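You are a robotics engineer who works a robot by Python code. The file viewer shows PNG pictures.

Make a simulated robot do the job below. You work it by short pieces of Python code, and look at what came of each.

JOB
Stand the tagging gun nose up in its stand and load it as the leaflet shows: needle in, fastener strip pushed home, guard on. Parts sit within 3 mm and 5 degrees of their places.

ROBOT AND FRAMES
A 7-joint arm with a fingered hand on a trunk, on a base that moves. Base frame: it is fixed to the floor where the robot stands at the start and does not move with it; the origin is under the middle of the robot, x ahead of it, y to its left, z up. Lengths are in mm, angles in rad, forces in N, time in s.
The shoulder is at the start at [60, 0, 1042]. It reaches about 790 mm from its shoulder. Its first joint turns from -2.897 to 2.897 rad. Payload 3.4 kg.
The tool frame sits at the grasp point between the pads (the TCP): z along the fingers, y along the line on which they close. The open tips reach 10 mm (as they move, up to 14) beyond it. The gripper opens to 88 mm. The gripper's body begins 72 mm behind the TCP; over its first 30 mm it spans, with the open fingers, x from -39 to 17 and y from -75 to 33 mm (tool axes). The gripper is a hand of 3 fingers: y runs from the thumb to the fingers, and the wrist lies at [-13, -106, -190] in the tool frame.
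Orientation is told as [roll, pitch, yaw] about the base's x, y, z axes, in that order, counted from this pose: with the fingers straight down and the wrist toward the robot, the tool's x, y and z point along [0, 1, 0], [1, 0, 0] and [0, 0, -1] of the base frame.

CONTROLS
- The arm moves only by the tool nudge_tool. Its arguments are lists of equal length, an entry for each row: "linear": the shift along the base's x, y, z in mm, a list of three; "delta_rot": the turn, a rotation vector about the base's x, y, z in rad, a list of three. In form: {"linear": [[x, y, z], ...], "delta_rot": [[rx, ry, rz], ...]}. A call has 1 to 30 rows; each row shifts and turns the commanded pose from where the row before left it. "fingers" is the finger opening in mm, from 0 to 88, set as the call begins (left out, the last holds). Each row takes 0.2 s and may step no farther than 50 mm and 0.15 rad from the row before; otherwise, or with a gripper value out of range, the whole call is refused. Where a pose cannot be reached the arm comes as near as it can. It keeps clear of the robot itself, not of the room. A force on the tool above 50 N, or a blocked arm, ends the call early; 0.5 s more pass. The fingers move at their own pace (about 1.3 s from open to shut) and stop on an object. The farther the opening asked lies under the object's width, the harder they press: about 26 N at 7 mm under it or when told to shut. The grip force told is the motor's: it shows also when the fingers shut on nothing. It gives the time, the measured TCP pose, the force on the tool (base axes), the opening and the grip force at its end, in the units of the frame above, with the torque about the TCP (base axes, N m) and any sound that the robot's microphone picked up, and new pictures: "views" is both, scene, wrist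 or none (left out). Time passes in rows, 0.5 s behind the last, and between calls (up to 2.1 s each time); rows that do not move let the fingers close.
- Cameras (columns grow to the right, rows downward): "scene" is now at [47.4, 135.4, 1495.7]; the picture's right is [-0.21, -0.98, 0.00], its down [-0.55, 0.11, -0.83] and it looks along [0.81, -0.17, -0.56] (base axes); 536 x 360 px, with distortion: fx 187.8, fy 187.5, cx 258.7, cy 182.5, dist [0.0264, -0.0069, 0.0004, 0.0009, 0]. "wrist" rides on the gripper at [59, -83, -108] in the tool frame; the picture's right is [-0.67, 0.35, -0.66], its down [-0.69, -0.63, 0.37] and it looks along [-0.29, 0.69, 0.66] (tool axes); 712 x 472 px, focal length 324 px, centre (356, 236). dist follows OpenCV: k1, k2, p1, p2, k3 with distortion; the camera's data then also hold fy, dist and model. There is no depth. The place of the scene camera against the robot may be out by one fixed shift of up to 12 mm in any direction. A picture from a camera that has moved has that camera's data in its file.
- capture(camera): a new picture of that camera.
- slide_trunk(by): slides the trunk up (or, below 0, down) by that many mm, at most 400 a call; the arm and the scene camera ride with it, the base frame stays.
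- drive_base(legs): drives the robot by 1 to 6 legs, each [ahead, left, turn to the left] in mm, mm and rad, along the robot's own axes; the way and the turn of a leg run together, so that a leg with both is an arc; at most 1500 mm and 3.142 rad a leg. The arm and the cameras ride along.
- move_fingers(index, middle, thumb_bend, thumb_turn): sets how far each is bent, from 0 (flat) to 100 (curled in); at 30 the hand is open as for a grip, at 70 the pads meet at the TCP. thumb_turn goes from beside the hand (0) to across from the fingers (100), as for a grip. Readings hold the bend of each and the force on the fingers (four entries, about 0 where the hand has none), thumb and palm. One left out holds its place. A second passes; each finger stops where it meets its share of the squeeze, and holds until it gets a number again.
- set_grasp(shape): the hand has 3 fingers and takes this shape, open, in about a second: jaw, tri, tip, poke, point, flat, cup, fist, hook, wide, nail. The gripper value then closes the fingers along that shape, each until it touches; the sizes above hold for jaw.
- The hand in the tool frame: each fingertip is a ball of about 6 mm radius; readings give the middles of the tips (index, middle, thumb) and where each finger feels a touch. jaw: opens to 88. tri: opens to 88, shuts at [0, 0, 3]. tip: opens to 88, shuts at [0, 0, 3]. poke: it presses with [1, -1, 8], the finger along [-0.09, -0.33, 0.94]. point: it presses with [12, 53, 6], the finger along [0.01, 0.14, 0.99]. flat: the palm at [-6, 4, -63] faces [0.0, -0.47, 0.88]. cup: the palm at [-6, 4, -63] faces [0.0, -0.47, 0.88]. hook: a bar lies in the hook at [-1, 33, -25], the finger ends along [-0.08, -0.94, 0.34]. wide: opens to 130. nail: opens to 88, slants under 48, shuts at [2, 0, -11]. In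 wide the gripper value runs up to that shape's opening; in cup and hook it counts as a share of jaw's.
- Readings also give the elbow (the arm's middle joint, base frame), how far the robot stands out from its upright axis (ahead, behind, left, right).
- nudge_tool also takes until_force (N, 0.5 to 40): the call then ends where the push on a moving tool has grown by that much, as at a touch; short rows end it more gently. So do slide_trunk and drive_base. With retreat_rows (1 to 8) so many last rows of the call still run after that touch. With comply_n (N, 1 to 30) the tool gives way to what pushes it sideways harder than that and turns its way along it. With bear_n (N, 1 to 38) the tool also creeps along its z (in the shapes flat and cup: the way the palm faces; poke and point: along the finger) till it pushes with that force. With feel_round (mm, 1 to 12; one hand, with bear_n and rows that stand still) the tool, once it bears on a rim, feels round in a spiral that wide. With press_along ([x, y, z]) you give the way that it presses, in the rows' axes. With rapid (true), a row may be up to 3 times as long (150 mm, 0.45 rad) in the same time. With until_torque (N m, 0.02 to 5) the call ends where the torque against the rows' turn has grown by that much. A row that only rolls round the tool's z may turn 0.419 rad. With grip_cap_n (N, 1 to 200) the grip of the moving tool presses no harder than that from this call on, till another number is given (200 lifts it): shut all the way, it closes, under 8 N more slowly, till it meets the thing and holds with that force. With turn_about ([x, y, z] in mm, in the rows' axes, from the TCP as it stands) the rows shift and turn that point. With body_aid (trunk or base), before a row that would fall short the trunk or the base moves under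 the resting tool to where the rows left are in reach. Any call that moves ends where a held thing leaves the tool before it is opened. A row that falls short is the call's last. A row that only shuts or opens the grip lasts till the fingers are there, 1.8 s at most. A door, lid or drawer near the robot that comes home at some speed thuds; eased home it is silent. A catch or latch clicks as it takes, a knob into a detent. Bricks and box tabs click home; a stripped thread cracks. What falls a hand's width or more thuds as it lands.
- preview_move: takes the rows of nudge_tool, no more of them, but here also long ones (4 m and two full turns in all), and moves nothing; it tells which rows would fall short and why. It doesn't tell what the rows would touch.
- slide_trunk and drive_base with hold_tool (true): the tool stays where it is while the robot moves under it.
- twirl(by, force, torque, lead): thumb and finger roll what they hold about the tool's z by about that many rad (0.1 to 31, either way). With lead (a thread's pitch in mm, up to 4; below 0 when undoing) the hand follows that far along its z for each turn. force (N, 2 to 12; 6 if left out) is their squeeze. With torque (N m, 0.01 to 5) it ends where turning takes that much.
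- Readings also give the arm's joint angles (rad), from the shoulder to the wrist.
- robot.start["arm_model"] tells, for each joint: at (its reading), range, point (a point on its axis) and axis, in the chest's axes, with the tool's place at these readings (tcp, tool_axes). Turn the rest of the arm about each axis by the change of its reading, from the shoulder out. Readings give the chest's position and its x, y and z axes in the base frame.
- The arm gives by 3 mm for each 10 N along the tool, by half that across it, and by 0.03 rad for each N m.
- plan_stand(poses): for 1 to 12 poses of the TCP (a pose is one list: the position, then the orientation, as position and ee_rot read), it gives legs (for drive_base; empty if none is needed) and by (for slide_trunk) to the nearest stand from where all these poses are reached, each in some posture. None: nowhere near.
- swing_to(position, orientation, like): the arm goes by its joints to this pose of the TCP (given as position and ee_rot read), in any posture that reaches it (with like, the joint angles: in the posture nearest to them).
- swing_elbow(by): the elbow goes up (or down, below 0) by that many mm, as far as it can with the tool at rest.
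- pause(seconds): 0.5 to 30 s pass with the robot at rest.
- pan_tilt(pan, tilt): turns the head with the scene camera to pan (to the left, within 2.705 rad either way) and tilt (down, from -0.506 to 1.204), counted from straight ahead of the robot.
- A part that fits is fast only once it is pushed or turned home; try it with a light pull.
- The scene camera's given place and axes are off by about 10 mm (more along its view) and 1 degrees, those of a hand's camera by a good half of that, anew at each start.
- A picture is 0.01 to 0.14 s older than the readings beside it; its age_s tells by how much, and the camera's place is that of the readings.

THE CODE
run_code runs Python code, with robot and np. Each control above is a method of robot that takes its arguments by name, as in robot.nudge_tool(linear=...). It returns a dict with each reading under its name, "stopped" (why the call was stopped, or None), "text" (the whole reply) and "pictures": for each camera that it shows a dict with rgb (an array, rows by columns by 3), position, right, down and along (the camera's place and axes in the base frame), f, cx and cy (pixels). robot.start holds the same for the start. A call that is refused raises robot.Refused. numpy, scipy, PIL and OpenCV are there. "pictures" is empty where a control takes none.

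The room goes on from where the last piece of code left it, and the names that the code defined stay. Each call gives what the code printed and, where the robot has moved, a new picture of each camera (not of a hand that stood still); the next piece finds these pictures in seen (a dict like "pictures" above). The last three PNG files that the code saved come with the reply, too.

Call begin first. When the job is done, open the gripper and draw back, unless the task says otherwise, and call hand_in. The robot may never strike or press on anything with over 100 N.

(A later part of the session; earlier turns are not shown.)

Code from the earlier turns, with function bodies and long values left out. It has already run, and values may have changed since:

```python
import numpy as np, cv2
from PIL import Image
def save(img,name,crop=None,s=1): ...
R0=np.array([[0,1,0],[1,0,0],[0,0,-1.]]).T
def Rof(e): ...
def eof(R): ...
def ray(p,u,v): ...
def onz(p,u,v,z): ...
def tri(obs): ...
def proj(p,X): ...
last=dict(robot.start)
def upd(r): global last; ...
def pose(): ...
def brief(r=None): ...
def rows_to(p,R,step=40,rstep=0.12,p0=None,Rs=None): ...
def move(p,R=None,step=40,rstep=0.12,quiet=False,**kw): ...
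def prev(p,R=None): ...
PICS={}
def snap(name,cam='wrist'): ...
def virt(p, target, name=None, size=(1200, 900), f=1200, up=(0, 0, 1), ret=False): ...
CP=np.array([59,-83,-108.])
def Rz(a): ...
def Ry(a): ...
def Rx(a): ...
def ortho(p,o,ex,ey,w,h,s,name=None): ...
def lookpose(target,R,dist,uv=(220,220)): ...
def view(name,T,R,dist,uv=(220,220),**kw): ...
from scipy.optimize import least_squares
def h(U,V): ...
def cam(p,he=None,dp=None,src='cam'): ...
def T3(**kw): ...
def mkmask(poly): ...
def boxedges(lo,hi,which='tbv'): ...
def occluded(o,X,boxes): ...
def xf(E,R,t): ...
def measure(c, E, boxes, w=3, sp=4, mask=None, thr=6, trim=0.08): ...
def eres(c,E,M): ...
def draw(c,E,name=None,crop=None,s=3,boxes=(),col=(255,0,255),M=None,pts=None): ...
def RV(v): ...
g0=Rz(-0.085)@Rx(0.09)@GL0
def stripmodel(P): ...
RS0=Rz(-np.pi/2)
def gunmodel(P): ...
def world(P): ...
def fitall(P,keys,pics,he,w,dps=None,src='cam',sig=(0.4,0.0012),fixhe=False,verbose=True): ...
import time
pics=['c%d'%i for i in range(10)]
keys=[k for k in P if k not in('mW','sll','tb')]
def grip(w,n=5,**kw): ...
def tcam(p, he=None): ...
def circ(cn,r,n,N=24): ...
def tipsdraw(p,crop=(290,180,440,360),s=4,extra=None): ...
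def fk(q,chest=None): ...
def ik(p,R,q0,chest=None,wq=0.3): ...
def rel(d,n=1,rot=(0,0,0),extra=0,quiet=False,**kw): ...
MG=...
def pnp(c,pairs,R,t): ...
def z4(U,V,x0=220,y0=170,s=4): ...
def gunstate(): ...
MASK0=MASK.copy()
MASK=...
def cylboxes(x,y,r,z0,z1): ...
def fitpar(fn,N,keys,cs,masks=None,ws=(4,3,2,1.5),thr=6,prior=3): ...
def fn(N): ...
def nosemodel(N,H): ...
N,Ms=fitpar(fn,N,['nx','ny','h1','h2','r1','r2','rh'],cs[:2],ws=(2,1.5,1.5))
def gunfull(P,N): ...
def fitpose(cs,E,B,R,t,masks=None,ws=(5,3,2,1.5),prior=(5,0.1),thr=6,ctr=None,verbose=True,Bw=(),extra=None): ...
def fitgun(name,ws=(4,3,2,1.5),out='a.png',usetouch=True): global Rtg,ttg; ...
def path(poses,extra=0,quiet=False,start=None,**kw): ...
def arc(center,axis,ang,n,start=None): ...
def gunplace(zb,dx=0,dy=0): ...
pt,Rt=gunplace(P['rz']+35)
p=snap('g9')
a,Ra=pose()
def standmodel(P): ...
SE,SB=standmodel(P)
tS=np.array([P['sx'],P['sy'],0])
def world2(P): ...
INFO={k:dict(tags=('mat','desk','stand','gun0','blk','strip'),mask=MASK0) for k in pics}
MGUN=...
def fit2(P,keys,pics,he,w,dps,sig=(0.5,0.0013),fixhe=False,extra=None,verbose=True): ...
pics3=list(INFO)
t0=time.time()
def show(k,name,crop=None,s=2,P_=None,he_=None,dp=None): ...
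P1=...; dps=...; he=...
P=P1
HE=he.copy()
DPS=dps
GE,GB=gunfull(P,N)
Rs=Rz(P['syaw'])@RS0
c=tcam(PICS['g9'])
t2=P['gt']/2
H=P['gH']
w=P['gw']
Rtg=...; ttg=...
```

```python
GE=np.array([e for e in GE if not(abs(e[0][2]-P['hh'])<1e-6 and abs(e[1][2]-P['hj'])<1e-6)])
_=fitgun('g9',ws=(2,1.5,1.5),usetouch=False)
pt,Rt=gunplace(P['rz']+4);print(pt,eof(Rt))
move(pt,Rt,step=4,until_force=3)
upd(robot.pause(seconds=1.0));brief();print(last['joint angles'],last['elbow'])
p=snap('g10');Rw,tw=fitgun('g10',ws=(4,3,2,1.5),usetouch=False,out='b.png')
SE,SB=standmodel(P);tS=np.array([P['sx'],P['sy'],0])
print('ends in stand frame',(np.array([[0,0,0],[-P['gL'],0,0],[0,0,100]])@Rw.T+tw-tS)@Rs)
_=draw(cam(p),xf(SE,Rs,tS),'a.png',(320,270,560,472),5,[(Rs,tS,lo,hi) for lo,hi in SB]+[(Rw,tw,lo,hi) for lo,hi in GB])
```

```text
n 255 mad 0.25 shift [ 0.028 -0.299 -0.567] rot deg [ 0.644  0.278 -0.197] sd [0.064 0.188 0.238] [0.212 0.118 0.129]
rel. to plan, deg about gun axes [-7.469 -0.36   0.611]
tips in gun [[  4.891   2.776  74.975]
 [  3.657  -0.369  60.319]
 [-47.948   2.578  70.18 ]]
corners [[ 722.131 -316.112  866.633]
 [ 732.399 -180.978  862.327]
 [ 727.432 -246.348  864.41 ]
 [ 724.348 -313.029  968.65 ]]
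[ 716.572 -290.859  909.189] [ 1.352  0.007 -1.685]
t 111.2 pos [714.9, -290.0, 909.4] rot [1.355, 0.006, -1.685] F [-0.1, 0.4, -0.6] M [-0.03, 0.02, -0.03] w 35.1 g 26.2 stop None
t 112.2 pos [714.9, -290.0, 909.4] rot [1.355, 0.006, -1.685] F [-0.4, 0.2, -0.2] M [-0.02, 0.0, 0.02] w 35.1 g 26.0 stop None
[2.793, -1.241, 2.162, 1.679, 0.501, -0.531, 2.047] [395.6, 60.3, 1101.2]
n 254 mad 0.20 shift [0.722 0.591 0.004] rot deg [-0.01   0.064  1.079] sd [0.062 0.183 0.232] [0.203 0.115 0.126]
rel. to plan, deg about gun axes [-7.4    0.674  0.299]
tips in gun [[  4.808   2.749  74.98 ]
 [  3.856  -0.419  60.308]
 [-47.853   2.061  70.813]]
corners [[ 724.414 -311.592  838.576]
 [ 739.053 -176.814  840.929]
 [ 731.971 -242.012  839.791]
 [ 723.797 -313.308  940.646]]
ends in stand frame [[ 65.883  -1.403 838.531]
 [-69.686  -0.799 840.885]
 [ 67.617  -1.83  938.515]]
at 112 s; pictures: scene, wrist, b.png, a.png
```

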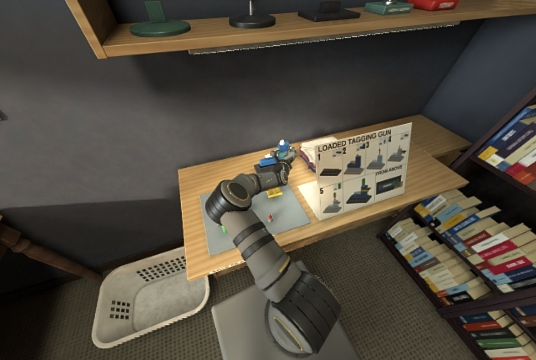

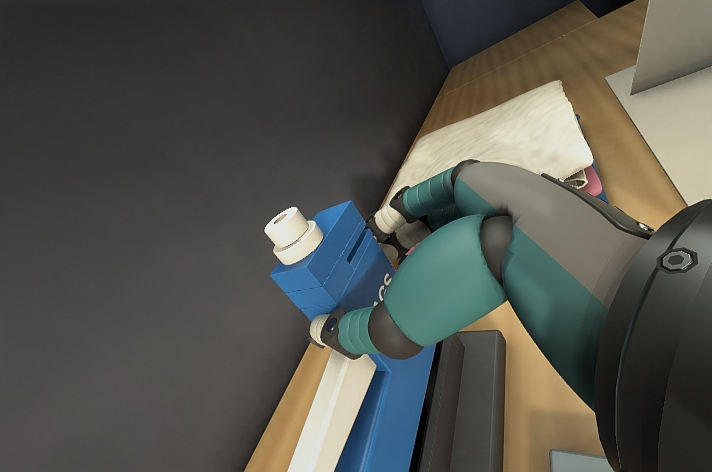

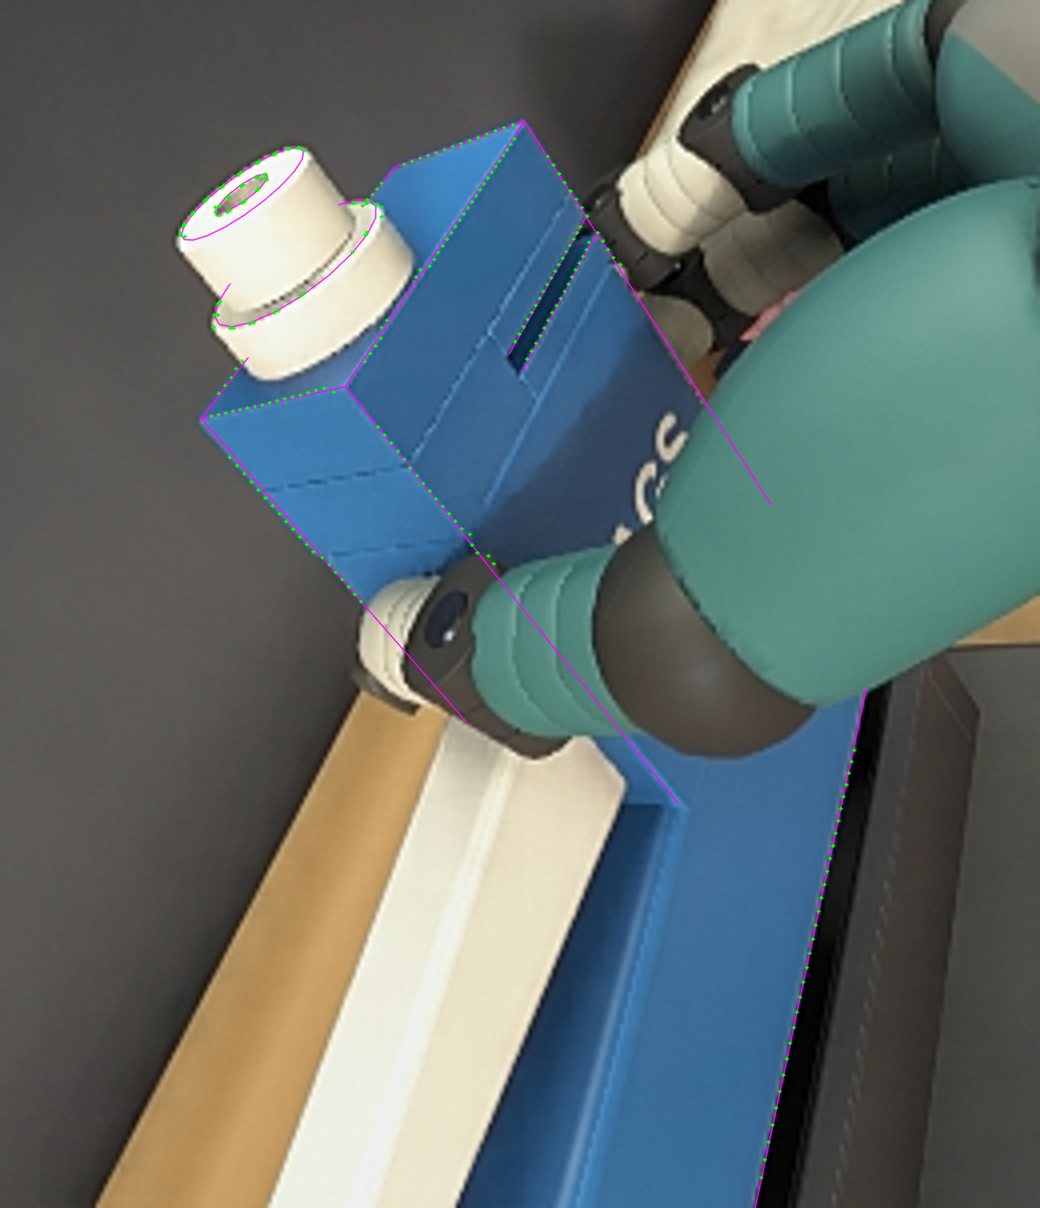

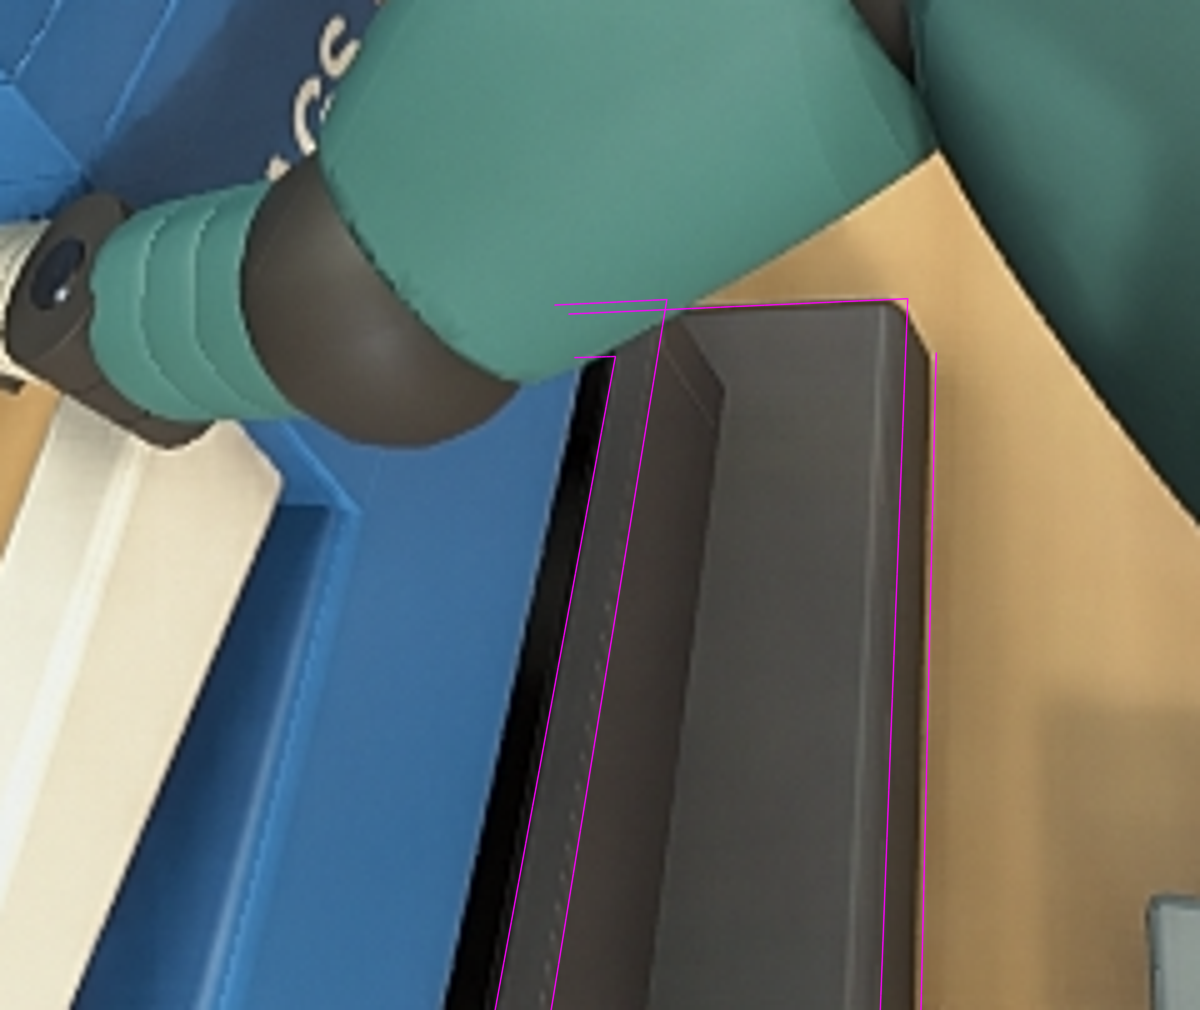

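```python
rel(Rs@[1.8,1.3,0],n=1,rot=-Rs[:,1]*0.008,extra=2)
r=rel([0,0,-30],n=20,until_force=3)
upd(robot.pause(seconds=1.0));brief();print(last['finger forces'])
p=snap('g11');Rw,tw=fitgun('g11',ws=(5,3,2,1.5),usetouch=False,out='b.png')
print('ends in stand frame',(np.array([[0,0,0],[-P['gL'],0,0],[0,0,100]])@Rw.T+tw-tS)@Rs)
```

```text
t 113.1 pos [716.4, -292.3, 909.6] rot [1.355, 0.006, -1.685] F [-0.7, 0.2, -1.4] M [-0.03, 0.01, 0.02] w 35.1 g 25.7 stop None
t 117.5 pos [716.0, -291.5, 883.6] rot [1.356, 0.002, -1.683] F [0.1, -0.8, 0.9] M [-0.07, -0.02, -0.02] w 35.1 g 26.2 stop stopped in row 20: the force on the tool changed by as much as was asked; the commanded pose now lies on the row's line, as far along as the tool got
t 118.5 pos [716.0, -291.5, 883.6] rot [1.356, 0.002, -1.683] F [-0.2, 0.0, 2.3] M [-0.07, 0.02, -0.01] w 35.1 g 26.2 stop None
[16.3, 9.6, 0.1, 0.1, 25.7, 0.0]
n 228 mad 0.25 shift [ 0.089 -0.349 -0.194] rot deg [ 0.066  0.214 -0.576] sd [0.069 0.222 0.271] [0.26  0.278 0.131]
rel. to plan, deg about gun axes [-7.188  0.138  0.526]
tips in gun [[  4.895   2.681  74.47 ]
 [  3.792  -0.537  59.819]
 [-47.903   2.352  70.765]]
corners [[ 725.851 -313.999  813.359]
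 [ 739.777 -179.125  813.868]
 [ 733.041 -244.37   813.622]
 [ 724.914 -314.287  915.442]]
ends in stand frame [[ 68.185   0.277 813.266]
 [-67.406   0.161 813.774]
 [ 68.561  -0.607 913.261]]
at 119 s; pictures: scene, wrist, b.png
```

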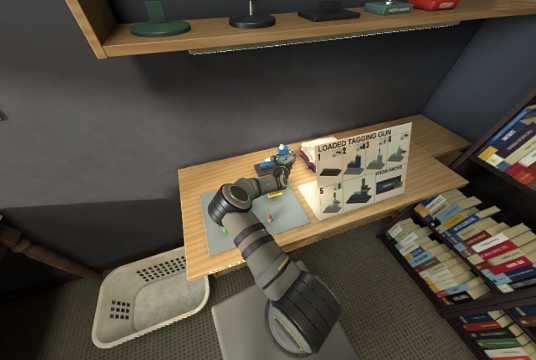

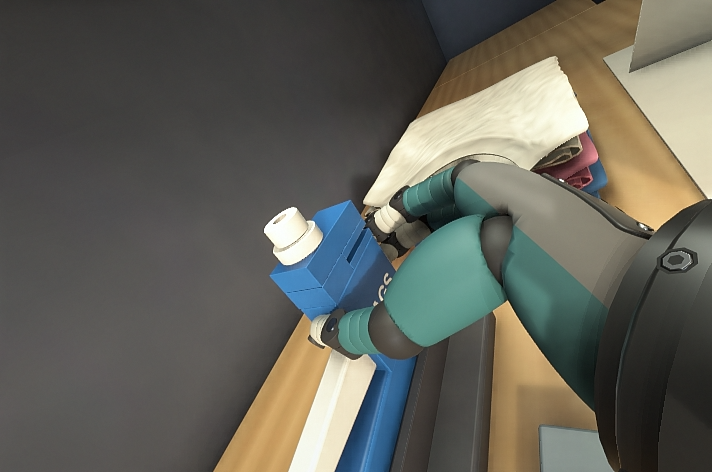

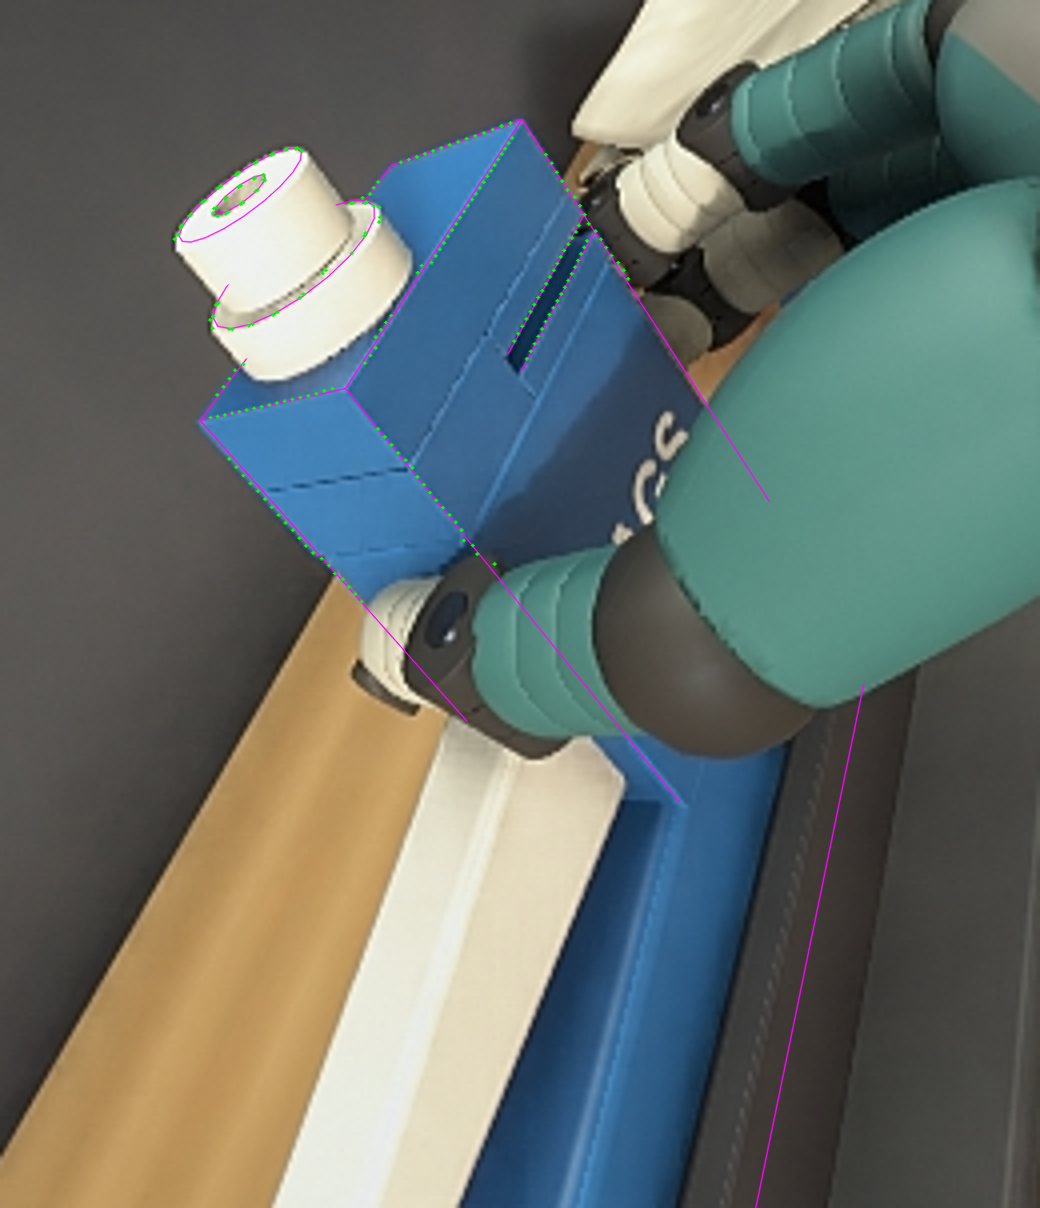

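```python
r=rel([0,0,-5],n=10,until_force=5);print([l for l in r['text'].split('\n') if 'sound' in l or 'click' in l])
upd(robot.pause(seconds=0.6));brief()
rel([0,0,1.5],extra=3)
r=grip(44,3);r=grip(62,4);brief();print(last['finger forces'])
p=snap('g12')
```

```text
t 120.8 pos [717.7, -291.6, 883.7] rot [1.356, 0.004, -1.685] F [-0.2, 1.3, 2.7] M [0.07, 0.01, 0.0] w 34.8 g 25.7 stop stopped in row 9: the force on the tool changed by as much as was asked; the commanded pose now lies on the row's line, as far along as the tool got
[]
t 121.4 pos [717.7, -291.6, 883.7] rot [1.356, 0.004, -1.685] F [0.5, 1.5, 2.7] M [0.02, 0.01, 0.0] w 34.8 g 25.8 stop None
t 122.3 pos [718.7, -292.0, 884.3] rot [1.351, -0.001, -1.686] F [-0.2, 0.8, -0.3] M [0.03, 0.0, -0.01] w 35.0 g 25.7 stop None
t 125.3 pos [718.4, -292.5, 884.1] rot [1.351, -0.003, -1.688] F [0.0, 0.2, -0.5] M [0.03, 0.0, 0.04] w 61.1 g 0.1 stop None
[0.0, 0.0, 0.0, 0.0, 0.1, 0.0]
at 125 s; pictures: scene, wrist
```

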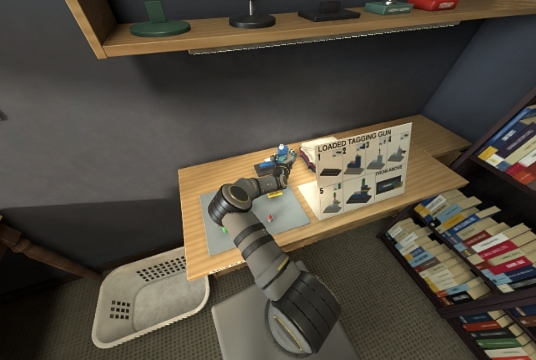

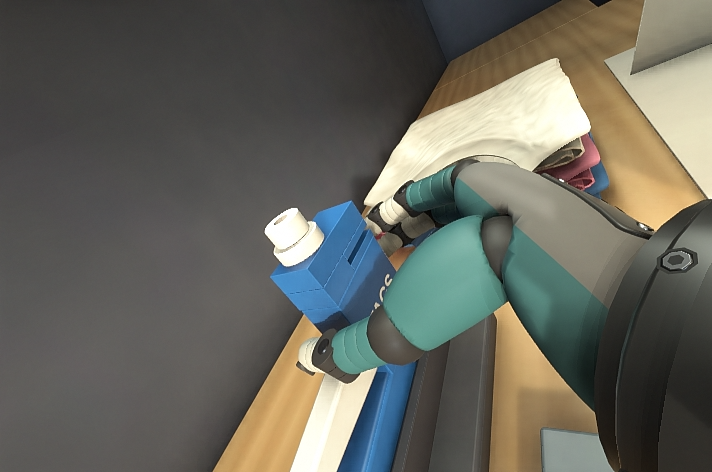

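```python
a,Ra=pose()
move(a-Rs[:,1]*45+[0,0,12],Ra,step=10)
move(a-Rs[:,1]*80+[0,30,70],Ra,step=20)
p=snap('s1')
print('leaf TL',tri([(cam(PICS['c3']),*h(850,21)),(cam(PICS['c2']),*h(978,279)),(cam(PICS['c4']),*h(1020,296))]))
print('leaf BL',tri([(cam(PICS['c2']),*h(652,604)),(cam(PICS['m1']),293,447),(cam(PICS['g7']),646,188)]))
print('rib top',tri([(cam(PICS['c6']),*h(1043,183)),(cam(PICS['pp1']),666,145)]))
print(last['joint angles'],last['elbow'])
```

```text
t 126.9 pos [673.1, -286.7, 897.6] rot [1.352, -0.003, -1.686] F [0.1, 0.5, 0.1] M [0.01, 0.01, -0.02] w 61.1 g 0.0 stop None
t 128.3 pos [638.8, -255.7, 953.4] rot [1.349, -0.004, -1.695] F [-1.0, -0.1, 0.1] M [0.0, 0.03, 0.01] w 61.1 g 0.0 stop None
leaf TL (array([ 537.722, -451.22 , 1061.658]), [31.0, 13.0, 18.8])
leaf BL (array([ 375.551, -267.407,  806.467]), [0.9, 1.2, 1.4])
rib top (array([ 487.21 , -362.655, 1006.912]), [0.7, 0.7])
[2.555, -0.991, 2.061, 2.114, 0.393, -0.653, 2.063] [357.9, 99.8, 1168.6]
at 128 s; pictures: scene, wrist
```

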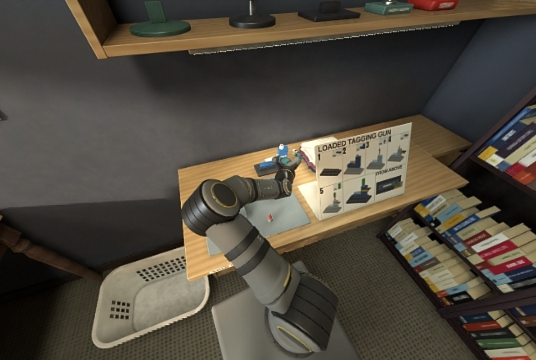

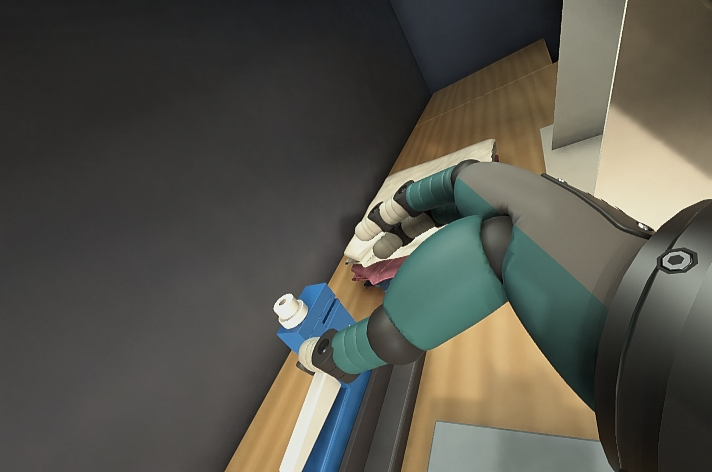

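```python
print('leaf TL',tri([(cam(PICS['c3']),*h(850,21)),(cam(PICS['start']),395,127),(cam(PICS['c0']),548,361)]))
print('leaf TR',tri([(cam(PICS['leaf3']),438,53),(cam(PICS['leaf2']),386,127),(cam(PICS['c2']),*h(978,279)),(cam(PICS['c4']),*h(1020,296))]))
print('cloth',tri([(cam(PICS['c4']),*h(572,181)),(cam(PICS['g7']),350,1)]),tri([(cam(PICS['c3']),*h(556,143)),(cam(PICS['c6']),*h(681,148)),(cam(PICS['g7']),412,97)]))
p=snap('sc1','scene');save(p['rgb'],'a.png',(150,100,420,300),5)
```

```text
leaf TL (array([ 522.387, -286.446, 1060.141]), [5.0, 2.8, 7.8])
leaf TR (array([ 524.842, -721.025, 1062.092]), [17.4, 17.4, 68.5, 47.2])
cloth (array([ 706.98 , -374.477,  907.815]), [44.8, 44.8]) (array([ 599.065, -406.275,  807.706]), [1.4, 1.2, 0.9])
at 128 s; pictures: a.png
```

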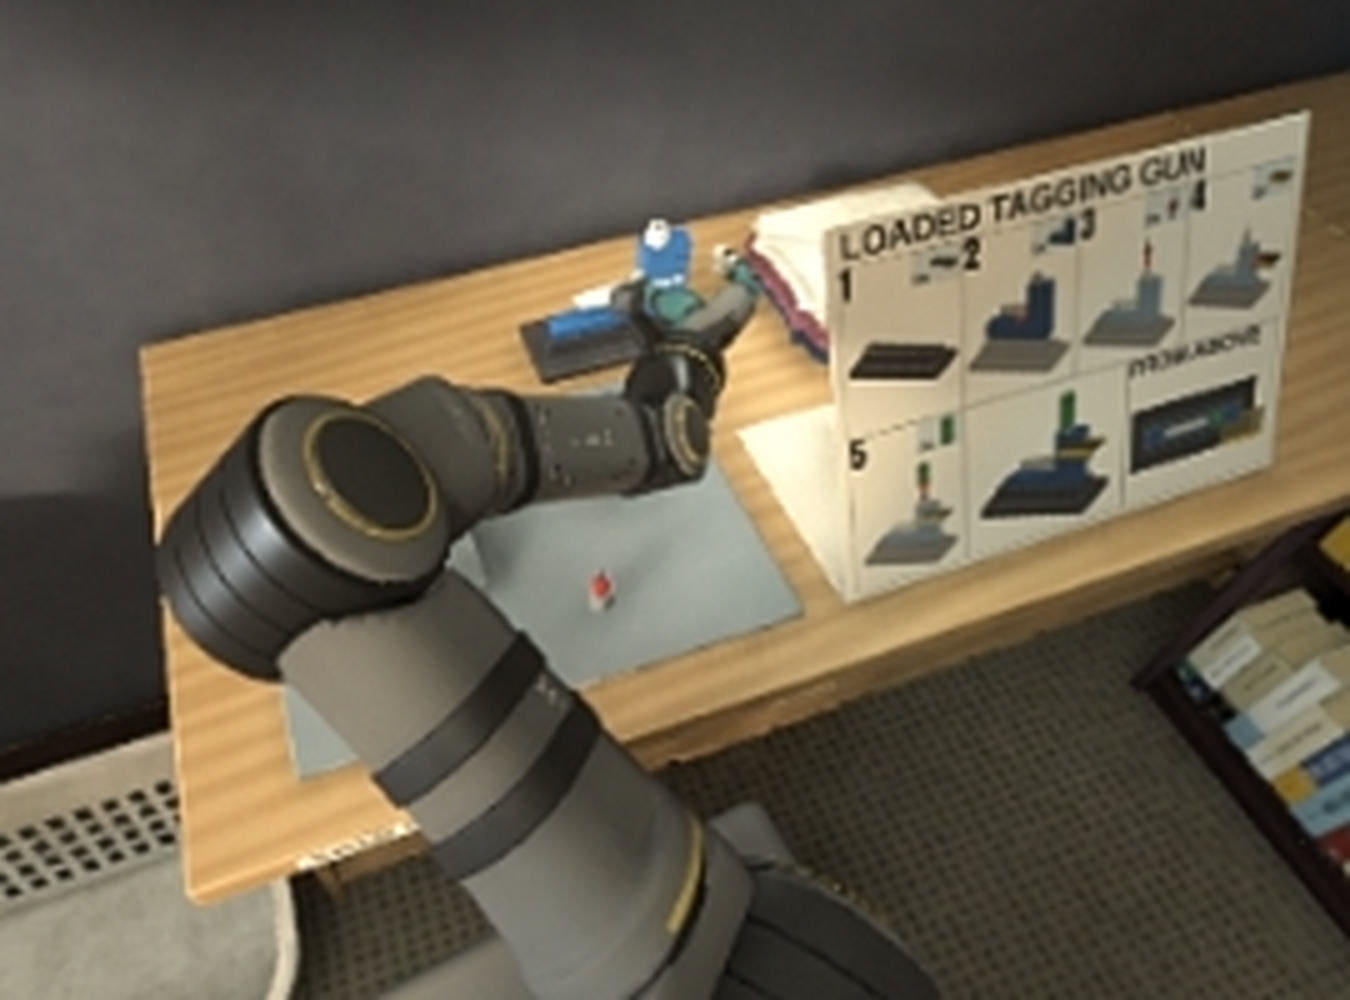

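```python
move([580,-120,1020],Rz(-1.4)@Rx(0)@Ry(-0.3)@R0,step=30,rstep=0.1);print(last['joint angles'],last['elbow'])
move([540,20,1060],Rz(-0.5)@R0,step=30,rstep=0.1);print(last['joint angles'],last['elbow'])
a,Ra=pose()
q,e=ik(a,Ra,np.array([0,0.1,0,2,0,0.9,0]));print(q,e)
q0=np.array(last['joint angles'])
for s in np.linspace(0,1,7):
    t_,R_,pts=fk(q0+(q-q0)*s);print(t_,pts[3],pts[5])
```

```text
t 131.6 pos [579.1, -117.6, 1019.4] rot [0.003, -0.296, -1.403] F [-0.6, 0.5, 1.2] M [0.01, 0.0, -0.02] w 61.1 g 0.1 stop None
[1.986, -0.791, 1.674, 1.787, -0.126, 0.902, 1.344] [255.3, 155.1, 1218.4]
t 134.2 pos [540.2, 20.5, 1060.4] rot [0.0, -0.001, -0.495] F [0.8, -0.2, -0.7] M [0.03, -0.05, 0.0] w 61.1 g 0.0 stop None
[0.939, -0.347, 0.953, 2.014, -0.065, 0.771, 0.599] [130.9, 73.3, 1288.7]
[ 0.068 -0.182  0.241  2.016 -0.473  0.832  0.914] 0.0009040435143029364
[ 540.365   18.897 1060.894] [ 131.383   73.619 1288.983] [ 441.155   57.92  1250.709]
[ 538.44    20.162 1067.84 ] [ 126.19    61.253 1291.802] [ 436.708   57.463 1256.663]
[ 537.249   20.668 1071.575] [ 123.688   48.947 1294.17 ] [ 434.237   56.634 1259.962]
[ 536.87    20.711 1072.323] [ 123.726   37.215 1296.098] [ 433.674   55.996 1260.738]
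[ 537.293   20.563 1070.414] [ 126.064   26.523 1297.604] [ 434.806   56.051 1259.179]
[ 538.439   20.441 1066.272] [ 130.377   17.273 1298.713] [ 437.314   57.206 1255.526]
[ 540.2   20.5 1060.4] [ 136.275    9.788 1299.454] [ 440.799   59.753 1250.067]
at 134 s; pictures: scene, wrist
```

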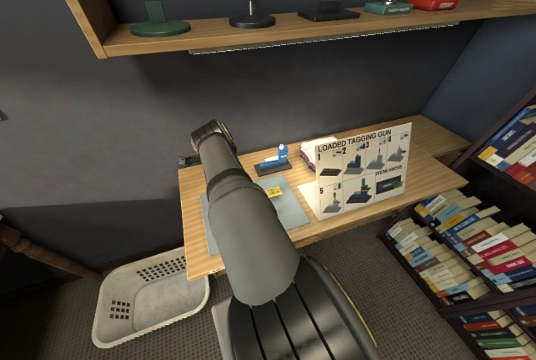

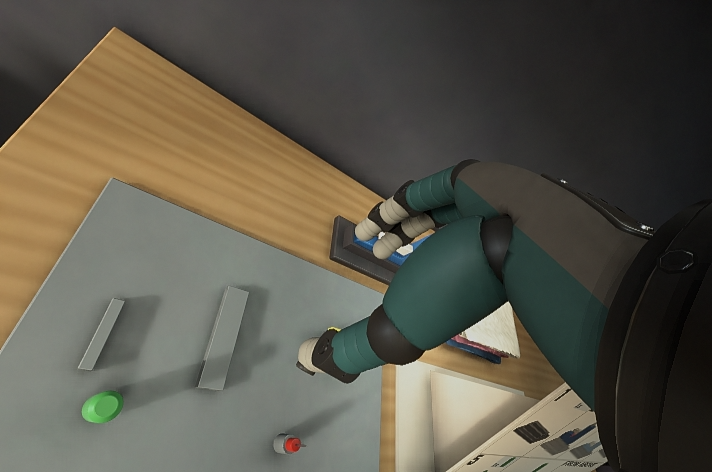

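```python
p=snap('d0')
r=upd(robot.swing_to(position=last['position'],orientation=last['ee_rot'],like=[0.0,-0.18,0.15,2.0,-0.47,0.83,0.9]));brief();print(last['joint angles'],last['elbow'])
LTL=np.array([523,-285,1062.]);LBL=np.array([375,-267,804.]);LTR=np.array([478,-703,1062.])
def leafdist(X):
    X=np.atleast_2d(X);u=LBL-LTL;v=LTR-LTL
    a=np.clip((X-LTL)@u/(u@u),0,1);b=np.clip((X-LTL)@v/(v@v),0,1)
    return np.linalg.norm(X-(LTL+a[:,None]*u+b[:,None]*v),axis=1)
def clear(q,chest=None):
    t,R,pts=fk(q,chest);s=np.linspace(0,1,21)[:,None]
    fa=pts[3]+s*(pts[5]-pts[3]);hd=pts[5]+s*(t+R@[-10,-20,-75]-pts[5])
    return leafdist(fa).min().round(),leafdist(hd).min().round(),leafdist(t+R@CP)[0].round()
def plan(t,R,q0=None,chest=None):
    q,e=ik(np.array(t,float),R,np.array(last['joint angles'] if q0 is None else q0),chest)
    print('t',np.round(t),'q',q,'err %.1f'%e,'elbow',fk(q,chest)[2][3].round(),'wrist',fk(q,chest)[2][5].round(),'leaflet clearance',clear(q,chest));return q
TG=np.array([718,-285,900.])
V=[(Rz(-0.6)@R0,230,(220,220)),(Rz(-1.4)@R0,230,(220,220)),(Rz(-0.9)@Ry(-0.45)@R0,220,(220,220)),(Rz(-0.1)@R0,210,(250,130))]
for R,d,uv in V: plan(lookpose(TG,R,d,uv),R)
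```

```text
t 136.3 pos [539.2, 20.1, 1060.5] rot [0.001, -0.003, -0.495] F [0.5, 0.0, 0.7] M [-0.01, -0.01, 0.0] w 61.1 g 0.0 stop None
[0.052, -0.185, 0.225, 2.018, -0.475, 0.833, 0.916] [138.2, 6.5, 1298.6]
t [ 648. -316.  986.] q [ 0.767  0.621  0.277  1.252 -0.273  0.649  0.171] err 0.0 elbow [ 285. -116. 1230.] wrist [ 554. -267. 1176.] leaflet clearance (np.float64(119.0), np.float64(87.0), np.float64(115.0))
t [ 647. -257.  986.] q [ 0.256  0.641 -0.104  1.2   -0.582  1.043  1.305] err 0.0 elbow [ 326.  -49. 1225.] wrist [ 616. -154. 1176.] leaflet clearance (np.float64(195.0), np.float64(120.0), np.float64(209.0))
t [ 627. -274.  955.] q [ 0.487  0.397  0.118  1.917 -1.976  0.528  2.245] err 0.0 elbow [ 269.  -58. 1264.] wrist [ 506. -143. 1080.] leaflet clearance (np.float64(144.0), np.float64(86.0), np.float64(167.0))
t [ 642. -367.  936.] q [ 1.063  0.98   0.641  0.931 -0.159  0.807 -0.633] err 0.0 elbow [ 281. -192. 1160.] wrist [ 536. -369. 1126.] leaflet clearance (np.float64(66.0), np.float64(55.0), np.float64(48.0))
at 136 s; pictures: scene, wrist
```

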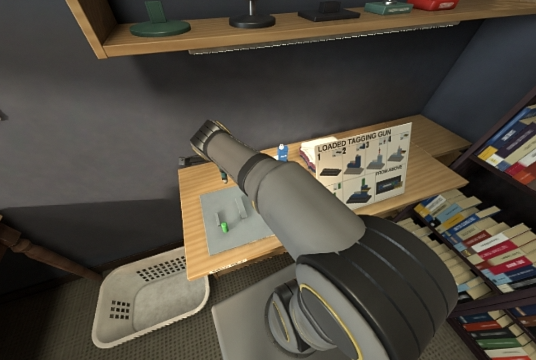

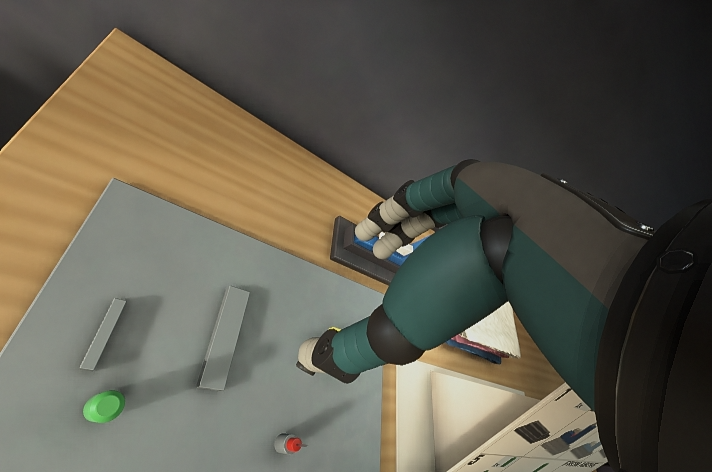

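```python
grip(88,2)
p=view('e1',TG,Rz(-1.4)@R0,230); save(p['rgb'],'a.png',(80,80,400,400),3)
p=view('e2',TG,Rz(-0.6)@R0,230); save(p['rgb'],'b.png',(80,80,400,400),3)
p=view('e3',TG,Rz(-0.7)@Ry(-0.35)@R0,225); save(p['rgb'],'c.png',(80,80,400,400),3)
```

```text
t 140.0 pos [649.0, -258.9, 986.8] rot [-0.002, 0.005, -1.4] F [0.1, -0.6, -0.5] M [0.01, 0.01, 0.0] w 87.7 g 0.0 stop None
e1 elbow [325.4, -55.2, 1224.5] q [0.302, 0.648, -0.038, 1.185, -0.62, 1.063, 1.314]
t 142.6 pos [647.7, -317.0, 986.4] rot [0.003, -0.004, -0.602] F [-0.3, 0.0, 0.0] M [0.02, 0.01, 0.01] w 87.7 g 0.1 stop None
e2 elbow [284.1, -118.2, 1229.3] q [0.805, 0.621, 0.332, 1.262, -0.325, 0.648, 0.204]
t 144.7 pos [625.8, -291.9, 962.3] rot [0.0, -0.352, -0.701] F [0.2, -0.8, 0.6] M [-0.01, 0.0, -0.03] w 87.7 g 0.1 stop None
e3 elbow [291.4, -15.2, 1261.0] q [-0.038, 0.454, -0.663, 1.852, -0.621, -0.075, 0.918]
at 145 s; pictures: scene, wrist, a.png, b.png, c.png
```

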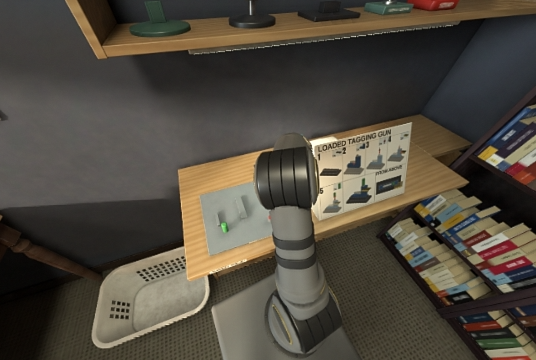

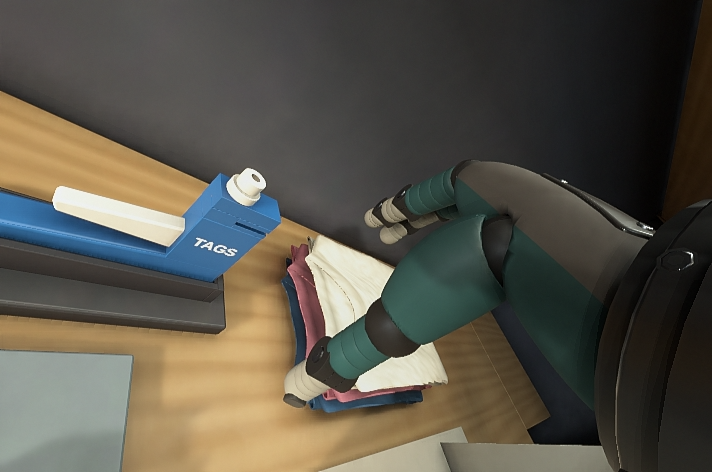

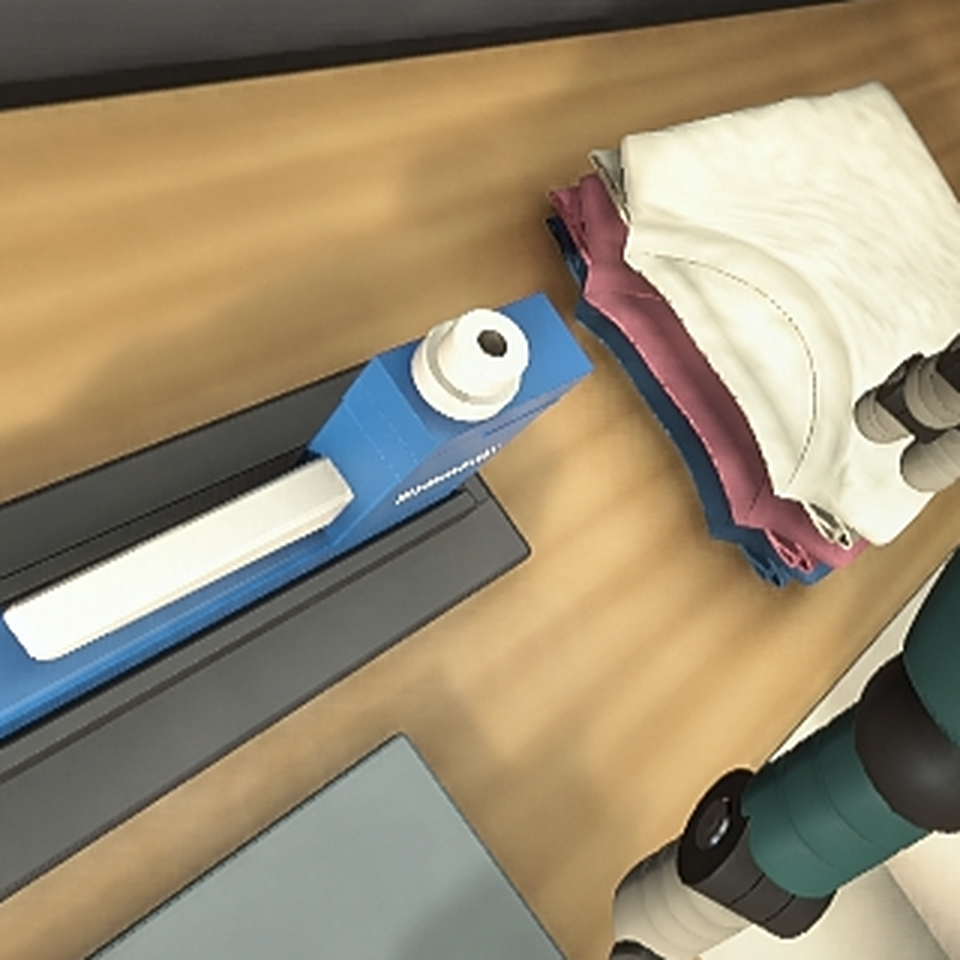

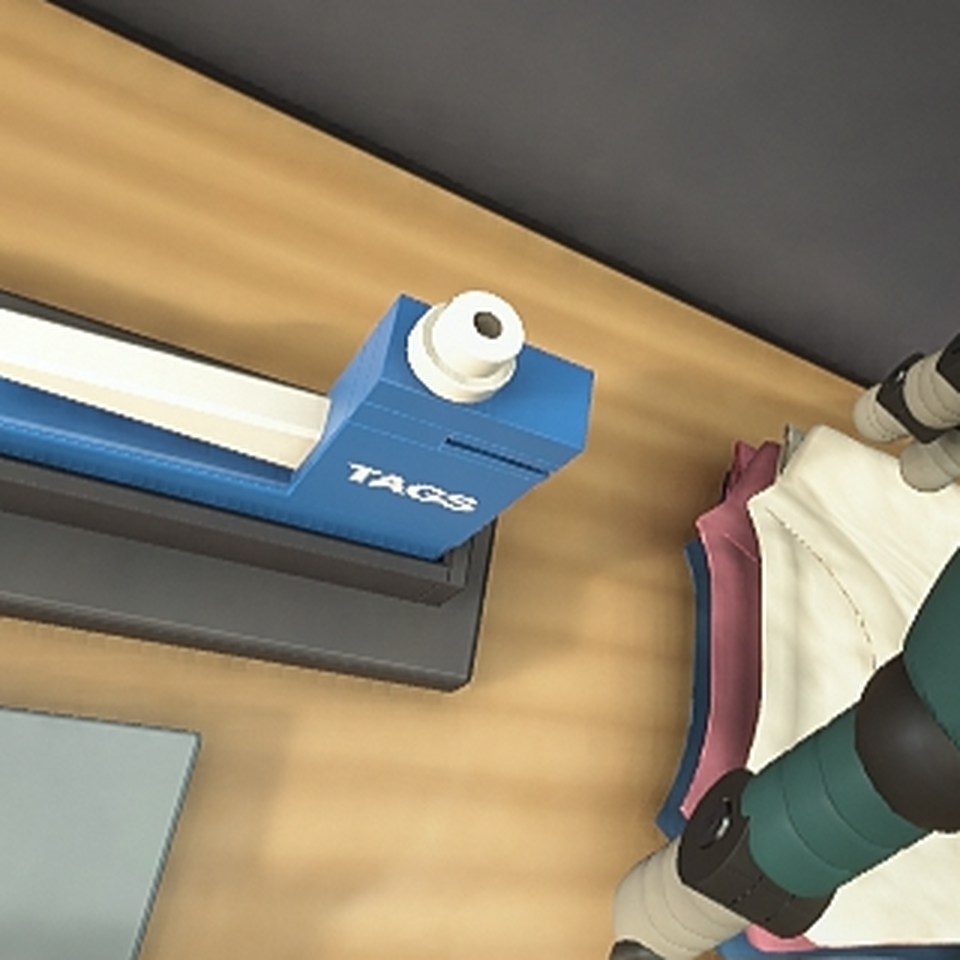

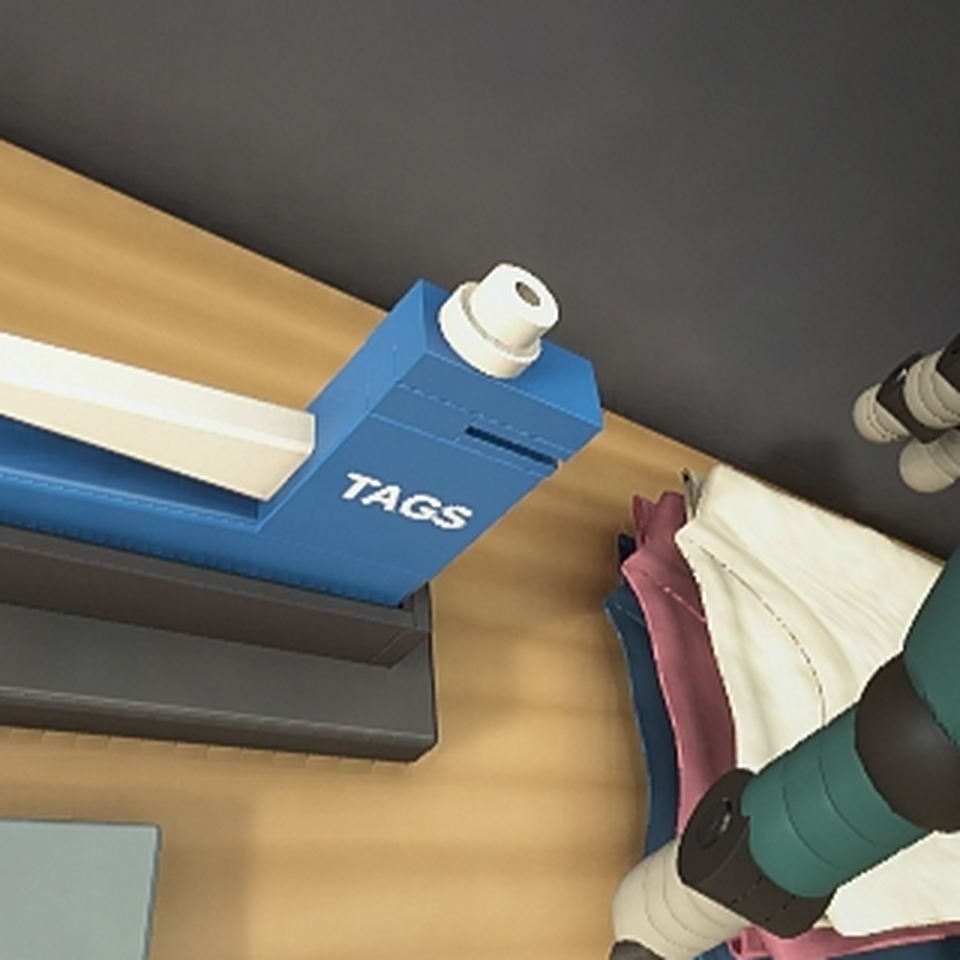

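```python
P.update({k:N[k] for k in N});P.update(Gx=0,Gy=0,Gz=813.3,Ga=0,Gb=0,Gc=0)
t_=np.array([P['sx'],P['sy'],813.3])+Rs@[68,0,0];P['Gx'],P['Gy']=t_[:2]
_gf=gunfull
def gunfull(P,N):
    E,B=_gf(P,N)
    return np.array([e for e in E if not(abs(e[0][2]-P['hh'])<1e-6 and abs(e[1][2]-P['hj'])<1e-6)]),B
for k in('e1','e2','e3'):INFO[k]=dict(tags=('mat','desk','stand','gun1'),mask=MASK0)
INFO['g12']=dict(tags=('mat','desk','stand','gun1'),mask=MASK);INFO['s1']=dict(tags=('mat','desk','stand','gun1'),mask=MASK)
INFO['d0']=dict(tags=('mat','desk','blk'),mask=MASK)
keysG=['Gx','Gy','Gz','Ga','Gb','Gc']
pG=['e1','e2','e3','g12','s1'];dps=dict(DPS);P1=dict(P)
for w_ in(5,3,2): P1,he,d_=fit2(P1,keysG,pG,HE,w_,dps,fixhe=True);dps.update(d_)
keys4=keys+keysG+['nx','ny','h1','h2','r1','r2','rh']
he=HE.copy()
for w_ in(2,1.5): P1,he,dps=fit2(P1,keys4,list(INFO),he,w_,dps)
print({k:round(float(v),3) for k,v in P1.items()})
for k in pG: print(k,dps[k][:3],dps[k][3:]*1000)
P=P1;HE=he;DPS=dps
show('e2','a.png',(130,150,310,330),6,P,HE,dps['e2'])
ims=[]
for k in('pp2','g3','c9','c1','c8','c7'):
    c=cam(PICS[k],HE,DPS[k]);u,v=proj(c,[457,-92,830])[0].astype(int);ims.append(draw(c,[],None,(u-50,v-40,u+50,v+40),5))
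Image.fromarray(np.vstack([np.hstack(ims[:3]),np.hstack(ims[3:])])).save('b.png')
```

```text
n 2013 mad 0.391 cost 923.2 he [ 0.227  4.238 -9.482] [-0.058 -0.422 -0.025] sd [0. 0. 0.]
n 1997 mad 0.322 cost 386.5 he [ 0.227  4.238 -9.482] [-0.058 -0.421 -0.026] sd [0. 0. 0.]
n 1986 mad 0.304 cost 271.3 he [ 0.227  4.238 -9.482] [-0.058 -0.421 -0.026] sd [0. 0. 0.]
n 9348 mad 0.201 cost 885.2 he [-0.01   4.387 -9.241] [-0.026 -0.422 -0.033] sd [0.207 0.236 0.284]
n 9343 mad 0.196 cost 769.6 he [-0.073  4.348 -9.155] [-0.03  -0.402 -0.043] sd [0.207 0.237 0.285]
{'mx': 701.548, 'my': 132.502, 'mz': 806.593, 'myaw': -0.108, 'mL': 398.843, 'mW': 280.0, 'dx': 912.607, 'dy': 189.341, 'dz': 801.586, 'dyaw': -0.103, 'sx': 722.325, 'sy': -245.224, 'syaw': -0.103, 'sL': 179.07, 'sW': 78.699, 'sh': 11.55, 'rL': 149.914, 'rW': 36.609, 'rz': 833.822, 'pL': 136.685, 'pW': 23.516, 'pz': 831.785, 'gx': 540.778, 'gy': -93.353, 'gz': 817.472, 'ga': 0.058, 'gb': -0.019, 'gc': 0.019, 'gL': 135.574, 'gt': 20.907, 'gH': 102.032, 'gw': 45.283, 'hh': 27.048, 'hj': 33.86, 'slz': 86.163, 'slw': 2.648, 'sll': 25.0, 'bx': 506.764, 'by': -4.643, 'byaw': -0.109, 'bL': 109.59, 'bW': 24.671, 'bz': 816.35, 'tx': 559.03, 'ty': -163.62, 'tz': 832.411, 'tyaw': -0.108, 'tL': 60.578, 'tW': 37.341, 'tb': 2.7, 'th': 9.827, 'pb': 6.631, 'ph': 7.278, 'nx': -31.587, 'h1': 7.029, 'h2': 15.69, 'r1': 10.037, 'r2': 7.908, 'rh': 3.015, 'ny': 0.581, 'Gx': 715.19, 'Gy': -312.6, 'Gz': 814.39, 'Ga': 0.001, 'Gb': -0.011, 'Gc': 0.0}
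e1 [ 0.01   0.487 -0.708] [ 2.215 -2.051 -1.203]
e2 [-0.133 -0.236 -0.483] [-0.994  0.729  0.632]
e3 [ 0.238 -0.674  0.573] [-0.698  0.345  0.266]
g12 [ 0.546 -0.359  0.89 ] [-0.318  0.228 -0.321]
s1 [-0.619  0.766  0.08 ] [ 0.994  0.814 -0.004]
at 145 s; pictures: a.png, b.png
```

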